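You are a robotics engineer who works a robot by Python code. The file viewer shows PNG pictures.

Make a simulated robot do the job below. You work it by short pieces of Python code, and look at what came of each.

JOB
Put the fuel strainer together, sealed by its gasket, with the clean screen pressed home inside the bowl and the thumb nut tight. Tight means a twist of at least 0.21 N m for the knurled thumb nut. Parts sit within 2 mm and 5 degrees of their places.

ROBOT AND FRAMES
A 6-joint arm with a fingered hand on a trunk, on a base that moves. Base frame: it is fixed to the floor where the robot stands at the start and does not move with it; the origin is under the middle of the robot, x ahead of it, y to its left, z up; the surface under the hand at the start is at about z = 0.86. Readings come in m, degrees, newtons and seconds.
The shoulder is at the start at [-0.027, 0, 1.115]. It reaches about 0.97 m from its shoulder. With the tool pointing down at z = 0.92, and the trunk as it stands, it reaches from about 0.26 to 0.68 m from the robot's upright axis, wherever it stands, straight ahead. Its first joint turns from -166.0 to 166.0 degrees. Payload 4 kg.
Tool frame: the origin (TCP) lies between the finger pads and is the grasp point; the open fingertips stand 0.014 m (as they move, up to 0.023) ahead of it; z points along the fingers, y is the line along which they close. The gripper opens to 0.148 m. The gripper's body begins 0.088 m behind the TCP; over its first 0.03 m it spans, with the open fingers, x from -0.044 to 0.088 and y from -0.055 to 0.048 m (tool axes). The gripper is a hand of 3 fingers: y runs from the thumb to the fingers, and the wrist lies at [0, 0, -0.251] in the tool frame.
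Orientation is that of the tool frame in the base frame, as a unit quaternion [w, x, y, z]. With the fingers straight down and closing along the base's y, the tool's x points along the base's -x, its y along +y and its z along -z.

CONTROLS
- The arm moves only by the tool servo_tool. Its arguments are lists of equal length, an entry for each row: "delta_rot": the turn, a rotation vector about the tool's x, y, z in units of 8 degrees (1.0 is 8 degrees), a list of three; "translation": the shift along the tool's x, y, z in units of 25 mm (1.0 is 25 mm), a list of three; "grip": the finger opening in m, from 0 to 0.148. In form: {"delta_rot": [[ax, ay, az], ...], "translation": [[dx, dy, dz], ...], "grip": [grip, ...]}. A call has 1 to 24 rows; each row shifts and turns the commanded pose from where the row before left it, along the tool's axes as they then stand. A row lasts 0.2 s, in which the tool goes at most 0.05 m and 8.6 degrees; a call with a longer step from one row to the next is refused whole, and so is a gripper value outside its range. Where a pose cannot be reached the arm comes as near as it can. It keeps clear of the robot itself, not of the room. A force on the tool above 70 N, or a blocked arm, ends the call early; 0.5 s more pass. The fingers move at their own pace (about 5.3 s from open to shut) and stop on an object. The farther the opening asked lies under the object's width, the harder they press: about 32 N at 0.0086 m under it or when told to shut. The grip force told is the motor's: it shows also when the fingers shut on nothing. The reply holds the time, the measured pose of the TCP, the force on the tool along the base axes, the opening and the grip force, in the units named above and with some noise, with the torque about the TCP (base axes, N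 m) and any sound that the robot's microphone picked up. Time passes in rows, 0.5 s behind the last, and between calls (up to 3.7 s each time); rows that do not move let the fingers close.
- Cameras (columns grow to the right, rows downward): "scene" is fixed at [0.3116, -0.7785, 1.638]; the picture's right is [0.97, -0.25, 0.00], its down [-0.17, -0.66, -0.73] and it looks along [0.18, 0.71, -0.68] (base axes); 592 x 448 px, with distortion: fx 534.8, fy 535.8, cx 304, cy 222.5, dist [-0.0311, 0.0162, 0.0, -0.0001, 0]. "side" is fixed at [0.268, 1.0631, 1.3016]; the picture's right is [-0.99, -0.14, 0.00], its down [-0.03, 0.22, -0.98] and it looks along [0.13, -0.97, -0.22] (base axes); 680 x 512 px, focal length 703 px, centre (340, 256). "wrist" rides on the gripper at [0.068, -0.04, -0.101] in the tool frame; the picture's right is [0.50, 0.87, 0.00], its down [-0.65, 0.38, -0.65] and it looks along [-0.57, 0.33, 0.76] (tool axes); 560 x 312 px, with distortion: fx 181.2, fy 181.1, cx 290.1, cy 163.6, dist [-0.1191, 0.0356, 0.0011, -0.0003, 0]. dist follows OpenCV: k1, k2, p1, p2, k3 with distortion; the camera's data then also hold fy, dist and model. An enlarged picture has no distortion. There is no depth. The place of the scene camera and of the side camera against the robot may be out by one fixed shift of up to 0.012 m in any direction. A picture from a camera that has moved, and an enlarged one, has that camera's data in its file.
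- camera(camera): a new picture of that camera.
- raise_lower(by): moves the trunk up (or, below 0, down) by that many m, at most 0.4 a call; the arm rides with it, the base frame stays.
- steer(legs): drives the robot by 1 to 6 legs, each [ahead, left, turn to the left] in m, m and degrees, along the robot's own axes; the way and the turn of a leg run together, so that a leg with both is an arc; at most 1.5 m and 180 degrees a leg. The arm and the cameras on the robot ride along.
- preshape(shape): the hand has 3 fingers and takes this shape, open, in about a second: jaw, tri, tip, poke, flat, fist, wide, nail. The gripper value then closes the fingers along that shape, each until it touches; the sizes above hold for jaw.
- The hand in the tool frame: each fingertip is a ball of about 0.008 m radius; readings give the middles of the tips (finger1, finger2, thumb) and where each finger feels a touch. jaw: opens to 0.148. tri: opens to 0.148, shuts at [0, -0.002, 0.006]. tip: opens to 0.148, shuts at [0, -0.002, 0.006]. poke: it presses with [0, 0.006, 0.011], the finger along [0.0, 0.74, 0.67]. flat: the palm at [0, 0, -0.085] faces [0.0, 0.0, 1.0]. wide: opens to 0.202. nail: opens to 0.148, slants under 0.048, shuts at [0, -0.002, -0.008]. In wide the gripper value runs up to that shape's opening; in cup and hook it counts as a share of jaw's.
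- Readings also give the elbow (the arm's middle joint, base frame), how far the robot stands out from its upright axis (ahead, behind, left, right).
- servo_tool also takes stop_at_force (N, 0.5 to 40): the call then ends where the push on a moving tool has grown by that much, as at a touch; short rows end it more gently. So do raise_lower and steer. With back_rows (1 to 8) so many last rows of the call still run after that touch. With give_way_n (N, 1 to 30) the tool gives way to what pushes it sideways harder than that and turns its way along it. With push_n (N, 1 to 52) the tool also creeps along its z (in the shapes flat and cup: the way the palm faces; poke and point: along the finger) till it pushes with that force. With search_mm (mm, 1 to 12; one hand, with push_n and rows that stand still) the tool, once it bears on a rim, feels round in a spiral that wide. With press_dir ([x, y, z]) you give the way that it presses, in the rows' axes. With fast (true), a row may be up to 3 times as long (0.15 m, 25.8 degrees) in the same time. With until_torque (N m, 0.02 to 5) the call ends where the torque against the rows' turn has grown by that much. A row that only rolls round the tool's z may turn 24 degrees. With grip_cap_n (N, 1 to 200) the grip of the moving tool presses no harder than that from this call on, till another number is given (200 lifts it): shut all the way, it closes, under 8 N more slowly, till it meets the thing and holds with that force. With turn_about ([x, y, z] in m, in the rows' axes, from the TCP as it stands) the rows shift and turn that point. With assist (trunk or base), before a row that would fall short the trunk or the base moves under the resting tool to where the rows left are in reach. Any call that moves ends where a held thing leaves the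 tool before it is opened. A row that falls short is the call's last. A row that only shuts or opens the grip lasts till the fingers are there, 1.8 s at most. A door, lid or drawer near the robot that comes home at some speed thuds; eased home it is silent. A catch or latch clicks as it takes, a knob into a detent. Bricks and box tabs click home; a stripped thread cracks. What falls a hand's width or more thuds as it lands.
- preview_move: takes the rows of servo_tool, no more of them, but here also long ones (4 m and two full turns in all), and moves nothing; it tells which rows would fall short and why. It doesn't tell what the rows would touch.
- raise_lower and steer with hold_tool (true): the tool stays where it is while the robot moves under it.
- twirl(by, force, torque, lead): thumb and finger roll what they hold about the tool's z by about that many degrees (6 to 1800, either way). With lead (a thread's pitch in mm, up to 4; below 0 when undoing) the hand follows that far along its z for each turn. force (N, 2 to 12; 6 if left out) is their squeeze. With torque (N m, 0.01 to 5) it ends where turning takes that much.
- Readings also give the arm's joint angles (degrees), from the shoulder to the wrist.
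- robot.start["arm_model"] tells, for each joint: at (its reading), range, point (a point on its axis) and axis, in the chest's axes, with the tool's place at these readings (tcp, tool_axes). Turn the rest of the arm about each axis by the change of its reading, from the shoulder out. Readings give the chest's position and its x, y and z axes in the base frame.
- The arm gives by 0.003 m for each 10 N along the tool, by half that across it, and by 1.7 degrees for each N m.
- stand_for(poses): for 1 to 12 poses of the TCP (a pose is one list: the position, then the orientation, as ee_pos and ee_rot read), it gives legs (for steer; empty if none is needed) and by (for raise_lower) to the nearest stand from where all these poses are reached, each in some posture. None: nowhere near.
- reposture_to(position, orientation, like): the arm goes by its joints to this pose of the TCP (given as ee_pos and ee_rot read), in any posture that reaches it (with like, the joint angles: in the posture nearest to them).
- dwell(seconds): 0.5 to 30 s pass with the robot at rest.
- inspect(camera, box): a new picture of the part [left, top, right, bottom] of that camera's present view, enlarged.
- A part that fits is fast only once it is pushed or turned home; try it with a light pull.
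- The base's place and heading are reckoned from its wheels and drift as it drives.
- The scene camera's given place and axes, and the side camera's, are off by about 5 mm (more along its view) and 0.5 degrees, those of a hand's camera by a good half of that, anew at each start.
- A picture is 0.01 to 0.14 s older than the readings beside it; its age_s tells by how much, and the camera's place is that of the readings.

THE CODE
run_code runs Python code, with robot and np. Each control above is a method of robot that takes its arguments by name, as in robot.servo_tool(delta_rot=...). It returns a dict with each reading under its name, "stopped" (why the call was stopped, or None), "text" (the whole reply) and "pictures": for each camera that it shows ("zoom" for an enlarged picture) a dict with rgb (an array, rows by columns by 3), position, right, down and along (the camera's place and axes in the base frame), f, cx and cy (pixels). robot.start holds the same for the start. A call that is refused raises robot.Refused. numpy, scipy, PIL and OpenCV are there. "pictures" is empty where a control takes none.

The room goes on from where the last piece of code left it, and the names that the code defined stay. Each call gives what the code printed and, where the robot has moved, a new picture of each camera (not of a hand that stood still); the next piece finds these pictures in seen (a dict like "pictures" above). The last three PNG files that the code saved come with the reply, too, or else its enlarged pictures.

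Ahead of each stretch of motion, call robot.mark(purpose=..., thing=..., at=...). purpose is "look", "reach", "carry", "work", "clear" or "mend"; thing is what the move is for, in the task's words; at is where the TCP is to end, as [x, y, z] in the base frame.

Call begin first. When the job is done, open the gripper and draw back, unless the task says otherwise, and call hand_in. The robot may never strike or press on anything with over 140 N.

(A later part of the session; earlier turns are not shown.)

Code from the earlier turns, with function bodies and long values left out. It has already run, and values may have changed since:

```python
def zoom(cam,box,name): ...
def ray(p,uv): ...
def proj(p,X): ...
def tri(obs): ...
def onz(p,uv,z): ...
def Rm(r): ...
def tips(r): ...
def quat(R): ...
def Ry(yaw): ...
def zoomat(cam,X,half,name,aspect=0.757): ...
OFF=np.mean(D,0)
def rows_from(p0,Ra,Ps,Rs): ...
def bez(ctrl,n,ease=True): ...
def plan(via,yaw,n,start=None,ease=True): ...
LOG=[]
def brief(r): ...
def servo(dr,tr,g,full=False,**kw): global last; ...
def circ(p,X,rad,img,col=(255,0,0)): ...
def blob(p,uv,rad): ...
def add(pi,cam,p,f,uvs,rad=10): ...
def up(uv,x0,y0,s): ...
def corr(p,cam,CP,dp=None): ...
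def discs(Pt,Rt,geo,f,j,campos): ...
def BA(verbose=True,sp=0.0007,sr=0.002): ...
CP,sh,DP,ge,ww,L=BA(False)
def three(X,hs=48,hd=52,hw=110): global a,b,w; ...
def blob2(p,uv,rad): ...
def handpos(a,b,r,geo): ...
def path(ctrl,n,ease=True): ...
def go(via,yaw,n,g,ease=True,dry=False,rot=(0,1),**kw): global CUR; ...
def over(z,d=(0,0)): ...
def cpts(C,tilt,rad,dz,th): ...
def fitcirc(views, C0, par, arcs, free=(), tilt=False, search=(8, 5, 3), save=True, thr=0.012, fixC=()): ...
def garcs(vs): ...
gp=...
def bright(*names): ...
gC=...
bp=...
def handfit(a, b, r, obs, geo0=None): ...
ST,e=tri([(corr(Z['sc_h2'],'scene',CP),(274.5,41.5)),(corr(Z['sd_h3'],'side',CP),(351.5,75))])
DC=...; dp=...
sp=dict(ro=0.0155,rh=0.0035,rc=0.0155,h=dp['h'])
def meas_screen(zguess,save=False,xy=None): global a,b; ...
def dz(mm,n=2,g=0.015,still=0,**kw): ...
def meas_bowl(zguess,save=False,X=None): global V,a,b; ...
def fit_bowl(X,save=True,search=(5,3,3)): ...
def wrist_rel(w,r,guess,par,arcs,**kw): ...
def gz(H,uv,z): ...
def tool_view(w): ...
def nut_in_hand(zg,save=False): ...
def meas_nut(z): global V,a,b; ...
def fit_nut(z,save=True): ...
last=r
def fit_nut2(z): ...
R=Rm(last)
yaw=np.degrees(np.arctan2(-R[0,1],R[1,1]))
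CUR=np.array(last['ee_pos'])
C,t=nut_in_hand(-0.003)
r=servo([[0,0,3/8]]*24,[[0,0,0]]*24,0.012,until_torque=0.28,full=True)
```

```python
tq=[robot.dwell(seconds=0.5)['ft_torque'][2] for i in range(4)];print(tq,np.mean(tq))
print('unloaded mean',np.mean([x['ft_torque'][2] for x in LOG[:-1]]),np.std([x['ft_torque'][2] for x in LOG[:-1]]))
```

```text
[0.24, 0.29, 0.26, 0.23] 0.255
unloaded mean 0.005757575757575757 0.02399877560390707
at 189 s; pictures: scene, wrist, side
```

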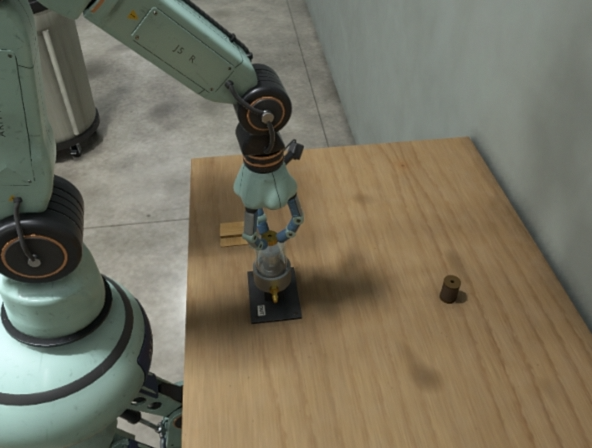

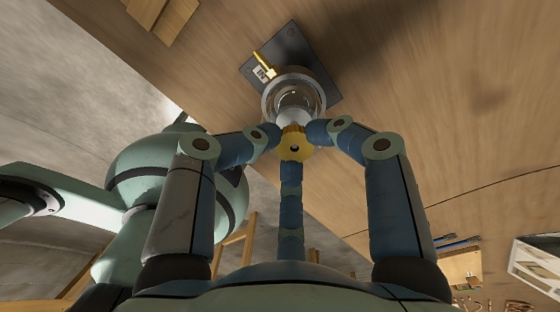

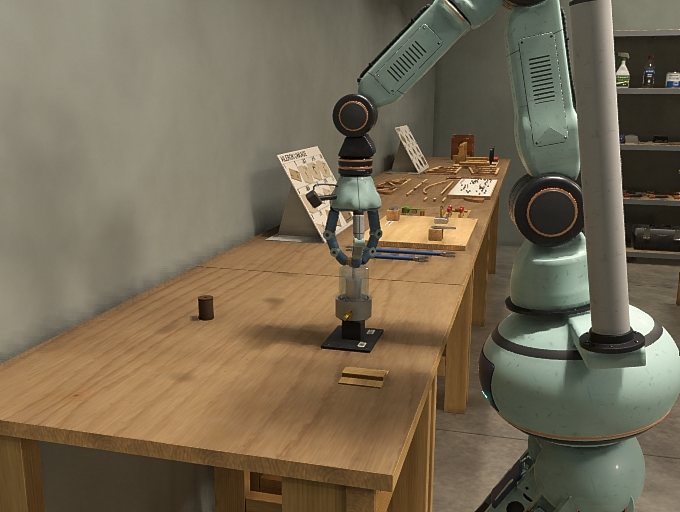

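```python
r=servo([[0,0,3/8]]*3+[[0,0,0]]*2,[[0,0,0]]*5,0.012,until_torque=0.12,full=True)
brief(r)
tq=[r['ft_torque'][2]]+[robot.dwell(seconds=0.5)['ft_torque'][2] for i in range(2)];print(tq,np.mean(tq))
```

```text
time: 191.0
ee_pos: [0.4121, -0.1597, 1.0138]
ee_rot: [0.002, 0.998, 0.055, 0.0]
contact_force: [0.4, 2.5, -0.6]
mean force: [0.61, 3.14, 0.24]
ft_torque: [-0.01, -0.01, 0.34]
grip_width: 0.0234
grasp_force: 21.7
shape: tip
fingertips: [[0.0181, 0.0094, 0.0046], [-0.0149, 0.009, 0.0054], [0.0003, -0.0165, 0.0056]]
touch: [[0.0129, 0.0067, 0.0043], [-0.0102, 0.0072, 0.0056], [0.0021, -0.0121, 0.0045]]
joint angles: [-1.0, -5.0, 0.0, 132.5, -0.4, 44.4, 84.8]
elbow: [0.1444, -0.1643, 1.4882]
joints allow a turn about the tool's z of: [80.0, -250.0]
trunk travel left (down, up): [-0.265, 0.051]
robot x, y, heading: [0.1153, -0.1627, -0.2]
stands out: [0.389, 0.284, 0.357, 0.26]
chest position: [0.0539, -0.1634, 1.1185]
chest axes: [[0.9899, -0.0018, -0.1419], [0.0018, 1.0, -0.0003], [0.1419, 0.0001, 0.9899]]
pos [0.4121, -0.1597, 1.0138] yaw -173.7 zaxis [ 0.0002 -0.004  -1.    ] F [0.4, 2.5, -0.6] T [-0.01, -0.01, 0.34] grip 0.0234 21.7 stopped None
[0.34, 0.37, 0.34] 0.35000000000000003
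at 192 s; pictures: scene, wrist, side
```

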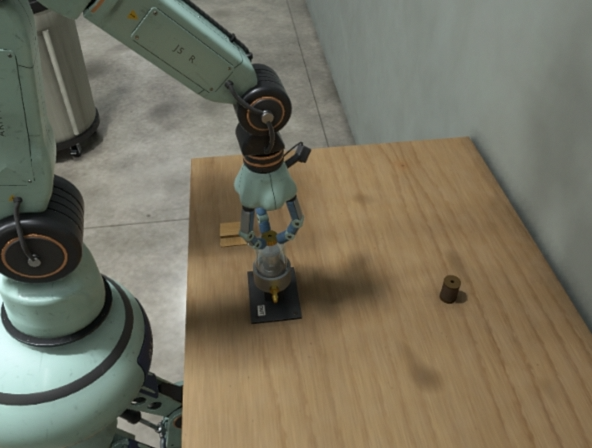

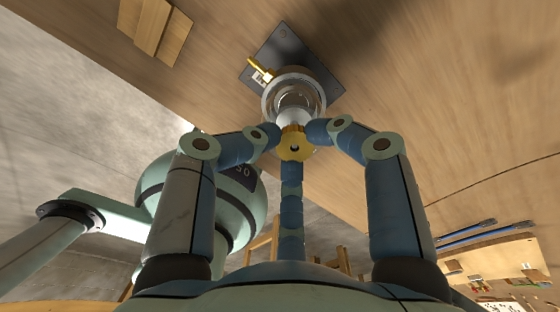

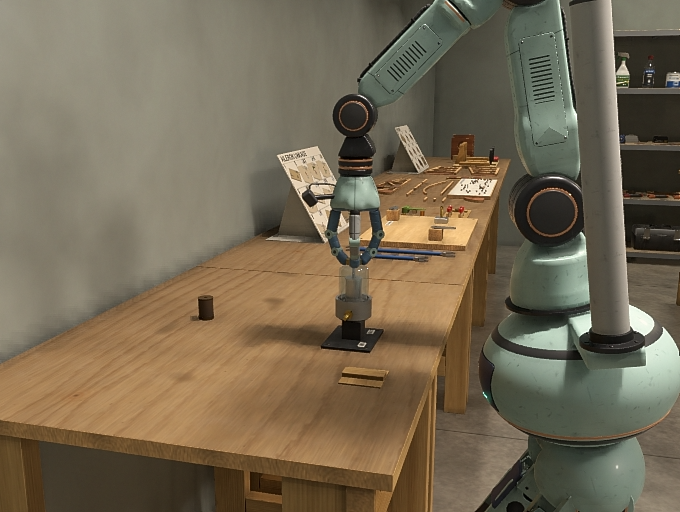

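```python
CUR=np.array(last['ee_pos'])
tgt=CUR+[0,0,0.14]
robot.mark(purpose='clear',thing='thumb nut',at=tgt.tolist())
r=servo([[0,0,0]],[[0,0,0]],0.040,full=True)
r=go([tgt],None,9,np.linspace(0.045,0.085,9),full=True)
a=zoomat('scene',over(0.965)+OFF,52,'a');b=zoomat('side',over(0.965)+OFF,52,'b')
V=[corr(a,'scene',CP),corr(b,'side',CP)]
print('nut');fit_nut2(1.0137)
print('bowl');fitcirc(V,[0.4133,-0.1612,1.0],bp,[(1,'rw',0.,-80,80,0),(0,'ro','h',-60,60,0)],search=(3,3),thr=0.004,save=False)
print('screen');fitcirc(V,[0.4129,-0.1612,0.979],sp,[(v,'ro',0.,-180,180,0) for v in (0,1)],tilt=True,search=(4,3),thr=0.004,save=False)
print('gasket');fitcirc(V,gC,gp,[(0,'ri',0.,-75,75,-1),(1,'ri','t',100,125,-1),(1,'ri','t',235,260,-1)],search=(4,3),thr=0.004,save=False)
print('dirty screen');fitcirc([corr(zoomat(c_,DC+OFF,24,None),c_,CP) for c_ in ('scene','side')],DC,dp,[(v,'ro',0.,-180,180,0) for v in (0,1)],search=(6,3),save=False);print(DC)
```

```text
time: 193.2
ee_pos: [0.4107, -0.1595, 1.0161]
ee_rot: [0.001, 0.999, 0.051, -0.002]
contact_force: [-0.1, 0.3, 0.1]
mean force: [-0.4, 0.84, 0.38]
ft_torque: [0.0, -0.01, -0.01]
grip_width: 0.0396
grasp_force: 0.1
shape: tip
fingertips: [[0.0249, 0.0143, 0.0057], [-0.0243, 0.0139, 0.0062], [0.0004, -0.028, 0.0069]]
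joint angles: [-0.8, -5.0, 0.0, 132.5, -0.5, 44.4, 85.3]
elbow: [0.1444, -0.1643, 1.4882]
joints allow a turn about the tool's z of: [80.0, -250.0]
trunk travel left (down, up): [-0.265, 0.051]
robot x, y, heading: [0.1153, -0.1627, -0.2]
stands out: [0.39, 0.284, 0.357, 0.26]
chest position: [0.0538, -0.1637, 1.1185]
chest axes: [[0.9899, -0.0018, -0.1418], [0.0018, 1.0, 0.0], [0.1418, -0.0003, 0.9899]]
time: 195.4
ee_pos: [0.4114, -0.1596, 1.1554]
ee_rot: [0.001, 0.999, 0.051, -0.002]
contact_force: [0.7, 0.0, 0.5]
ft_torque: [0.03, 0.01, 0.0]
grip_width: 0.0838
grasp_force: 0.0
shape: tip
fingertips: [[0.043, 0.0248, 0.0064], [-0.0426, 0.0247, 0.0058], [0.0003, -0.0503, 0.0053]]
joint angles: [-1.3, -15.4, 0.0, 117.7, -0.4, 69.6, 85.5]
elbow: [0.0763, -0.1667, 1.4913]
joints allow a turn about the tool's z of: [80.0, -250.0]
trunk travel left (down, up): [-0.265, 0.051]
robot x, y, heading: [0.1153, -0.1627, -0.2]
stands out: [0.39, 0.284, 0.357, 0.26]
chest position: [0.0539, -0.1637, 1.1185]
chest axes: [[0.9899, -0.0018, -0.1419], [0.0018, 1.0, 0.0], [0.1419, -0.0003, 0.9899]]
nut
C [ 412.91 -161.41 1013.9 ] tilt [0. 0.] {'ro': np.float64(13.76), 'rh': np.float64(3.26), 'rb': 8.2, 'h': np.float64(-10.11), 'hb': np.float64(-13.75)} n 426 med 0.25
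nut top above stud top 3.0056740571584584
bowl
C [ 412.48 -159.51 1000.41] tilt [0. 0.] {'rw': np.float64(9.21), 'rh': np.float64(3.35), 'ro': np.float64(27.28), 'h': np.float64(-62.67)} n 89 med 0.17
screen
C [ 412.99 -160.9   978.8 ] tilt [ 1.2553 -0.9048] {'ro': 15.5, 'rh': 3.5, 'rc': 15.5, 'h': np.float64(-44.24)} n 198 med 0.42
gasket
C [ 412.48 -161.03  937.73] tilt [0. 0.] {'ro': np.float64(28.07), 'ri': np.float64(20.44), 't': np.float64(-3.05)} n 68 med 0.21
dirty screen
C [ 722.95 -247.52  903.47] tilt [0. 0.] {'ro': np.float64(15.54), 'rh': np.float64(3.43), 'rc': np.float64(15.44), 'h': np.float64(-44.24)} n 233 med 0.24
[ 0.7229 -0.2473  0.9035]
at 195 s; pictures: scene, wrist, side, a.png, b.png
```

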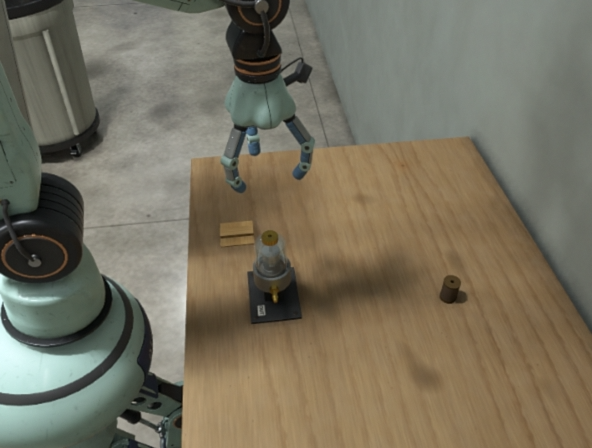

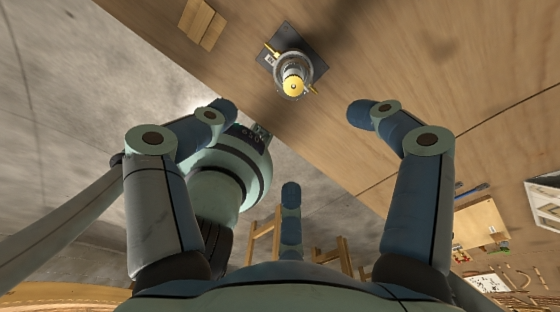

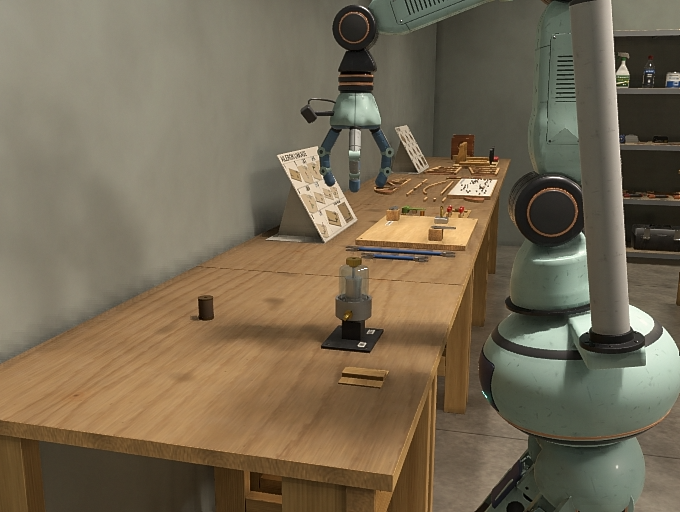

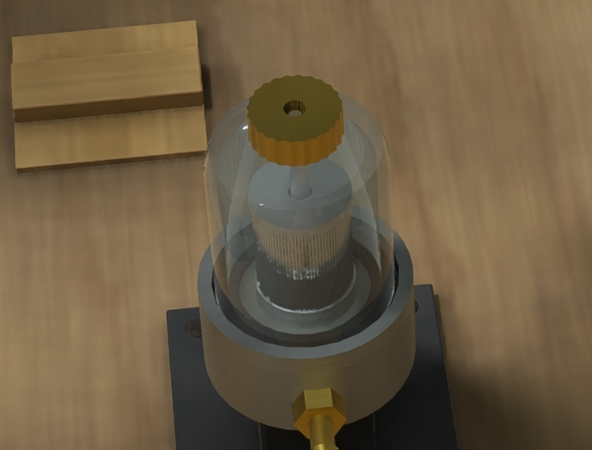

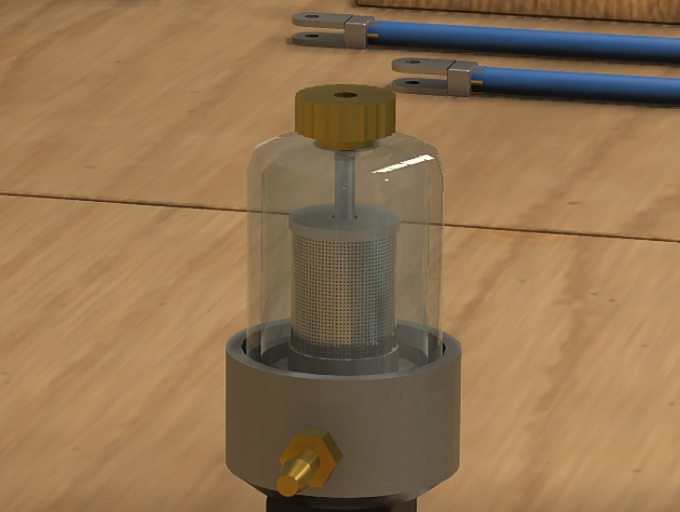

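Request:
hand_in()

```text
Handed in.
```

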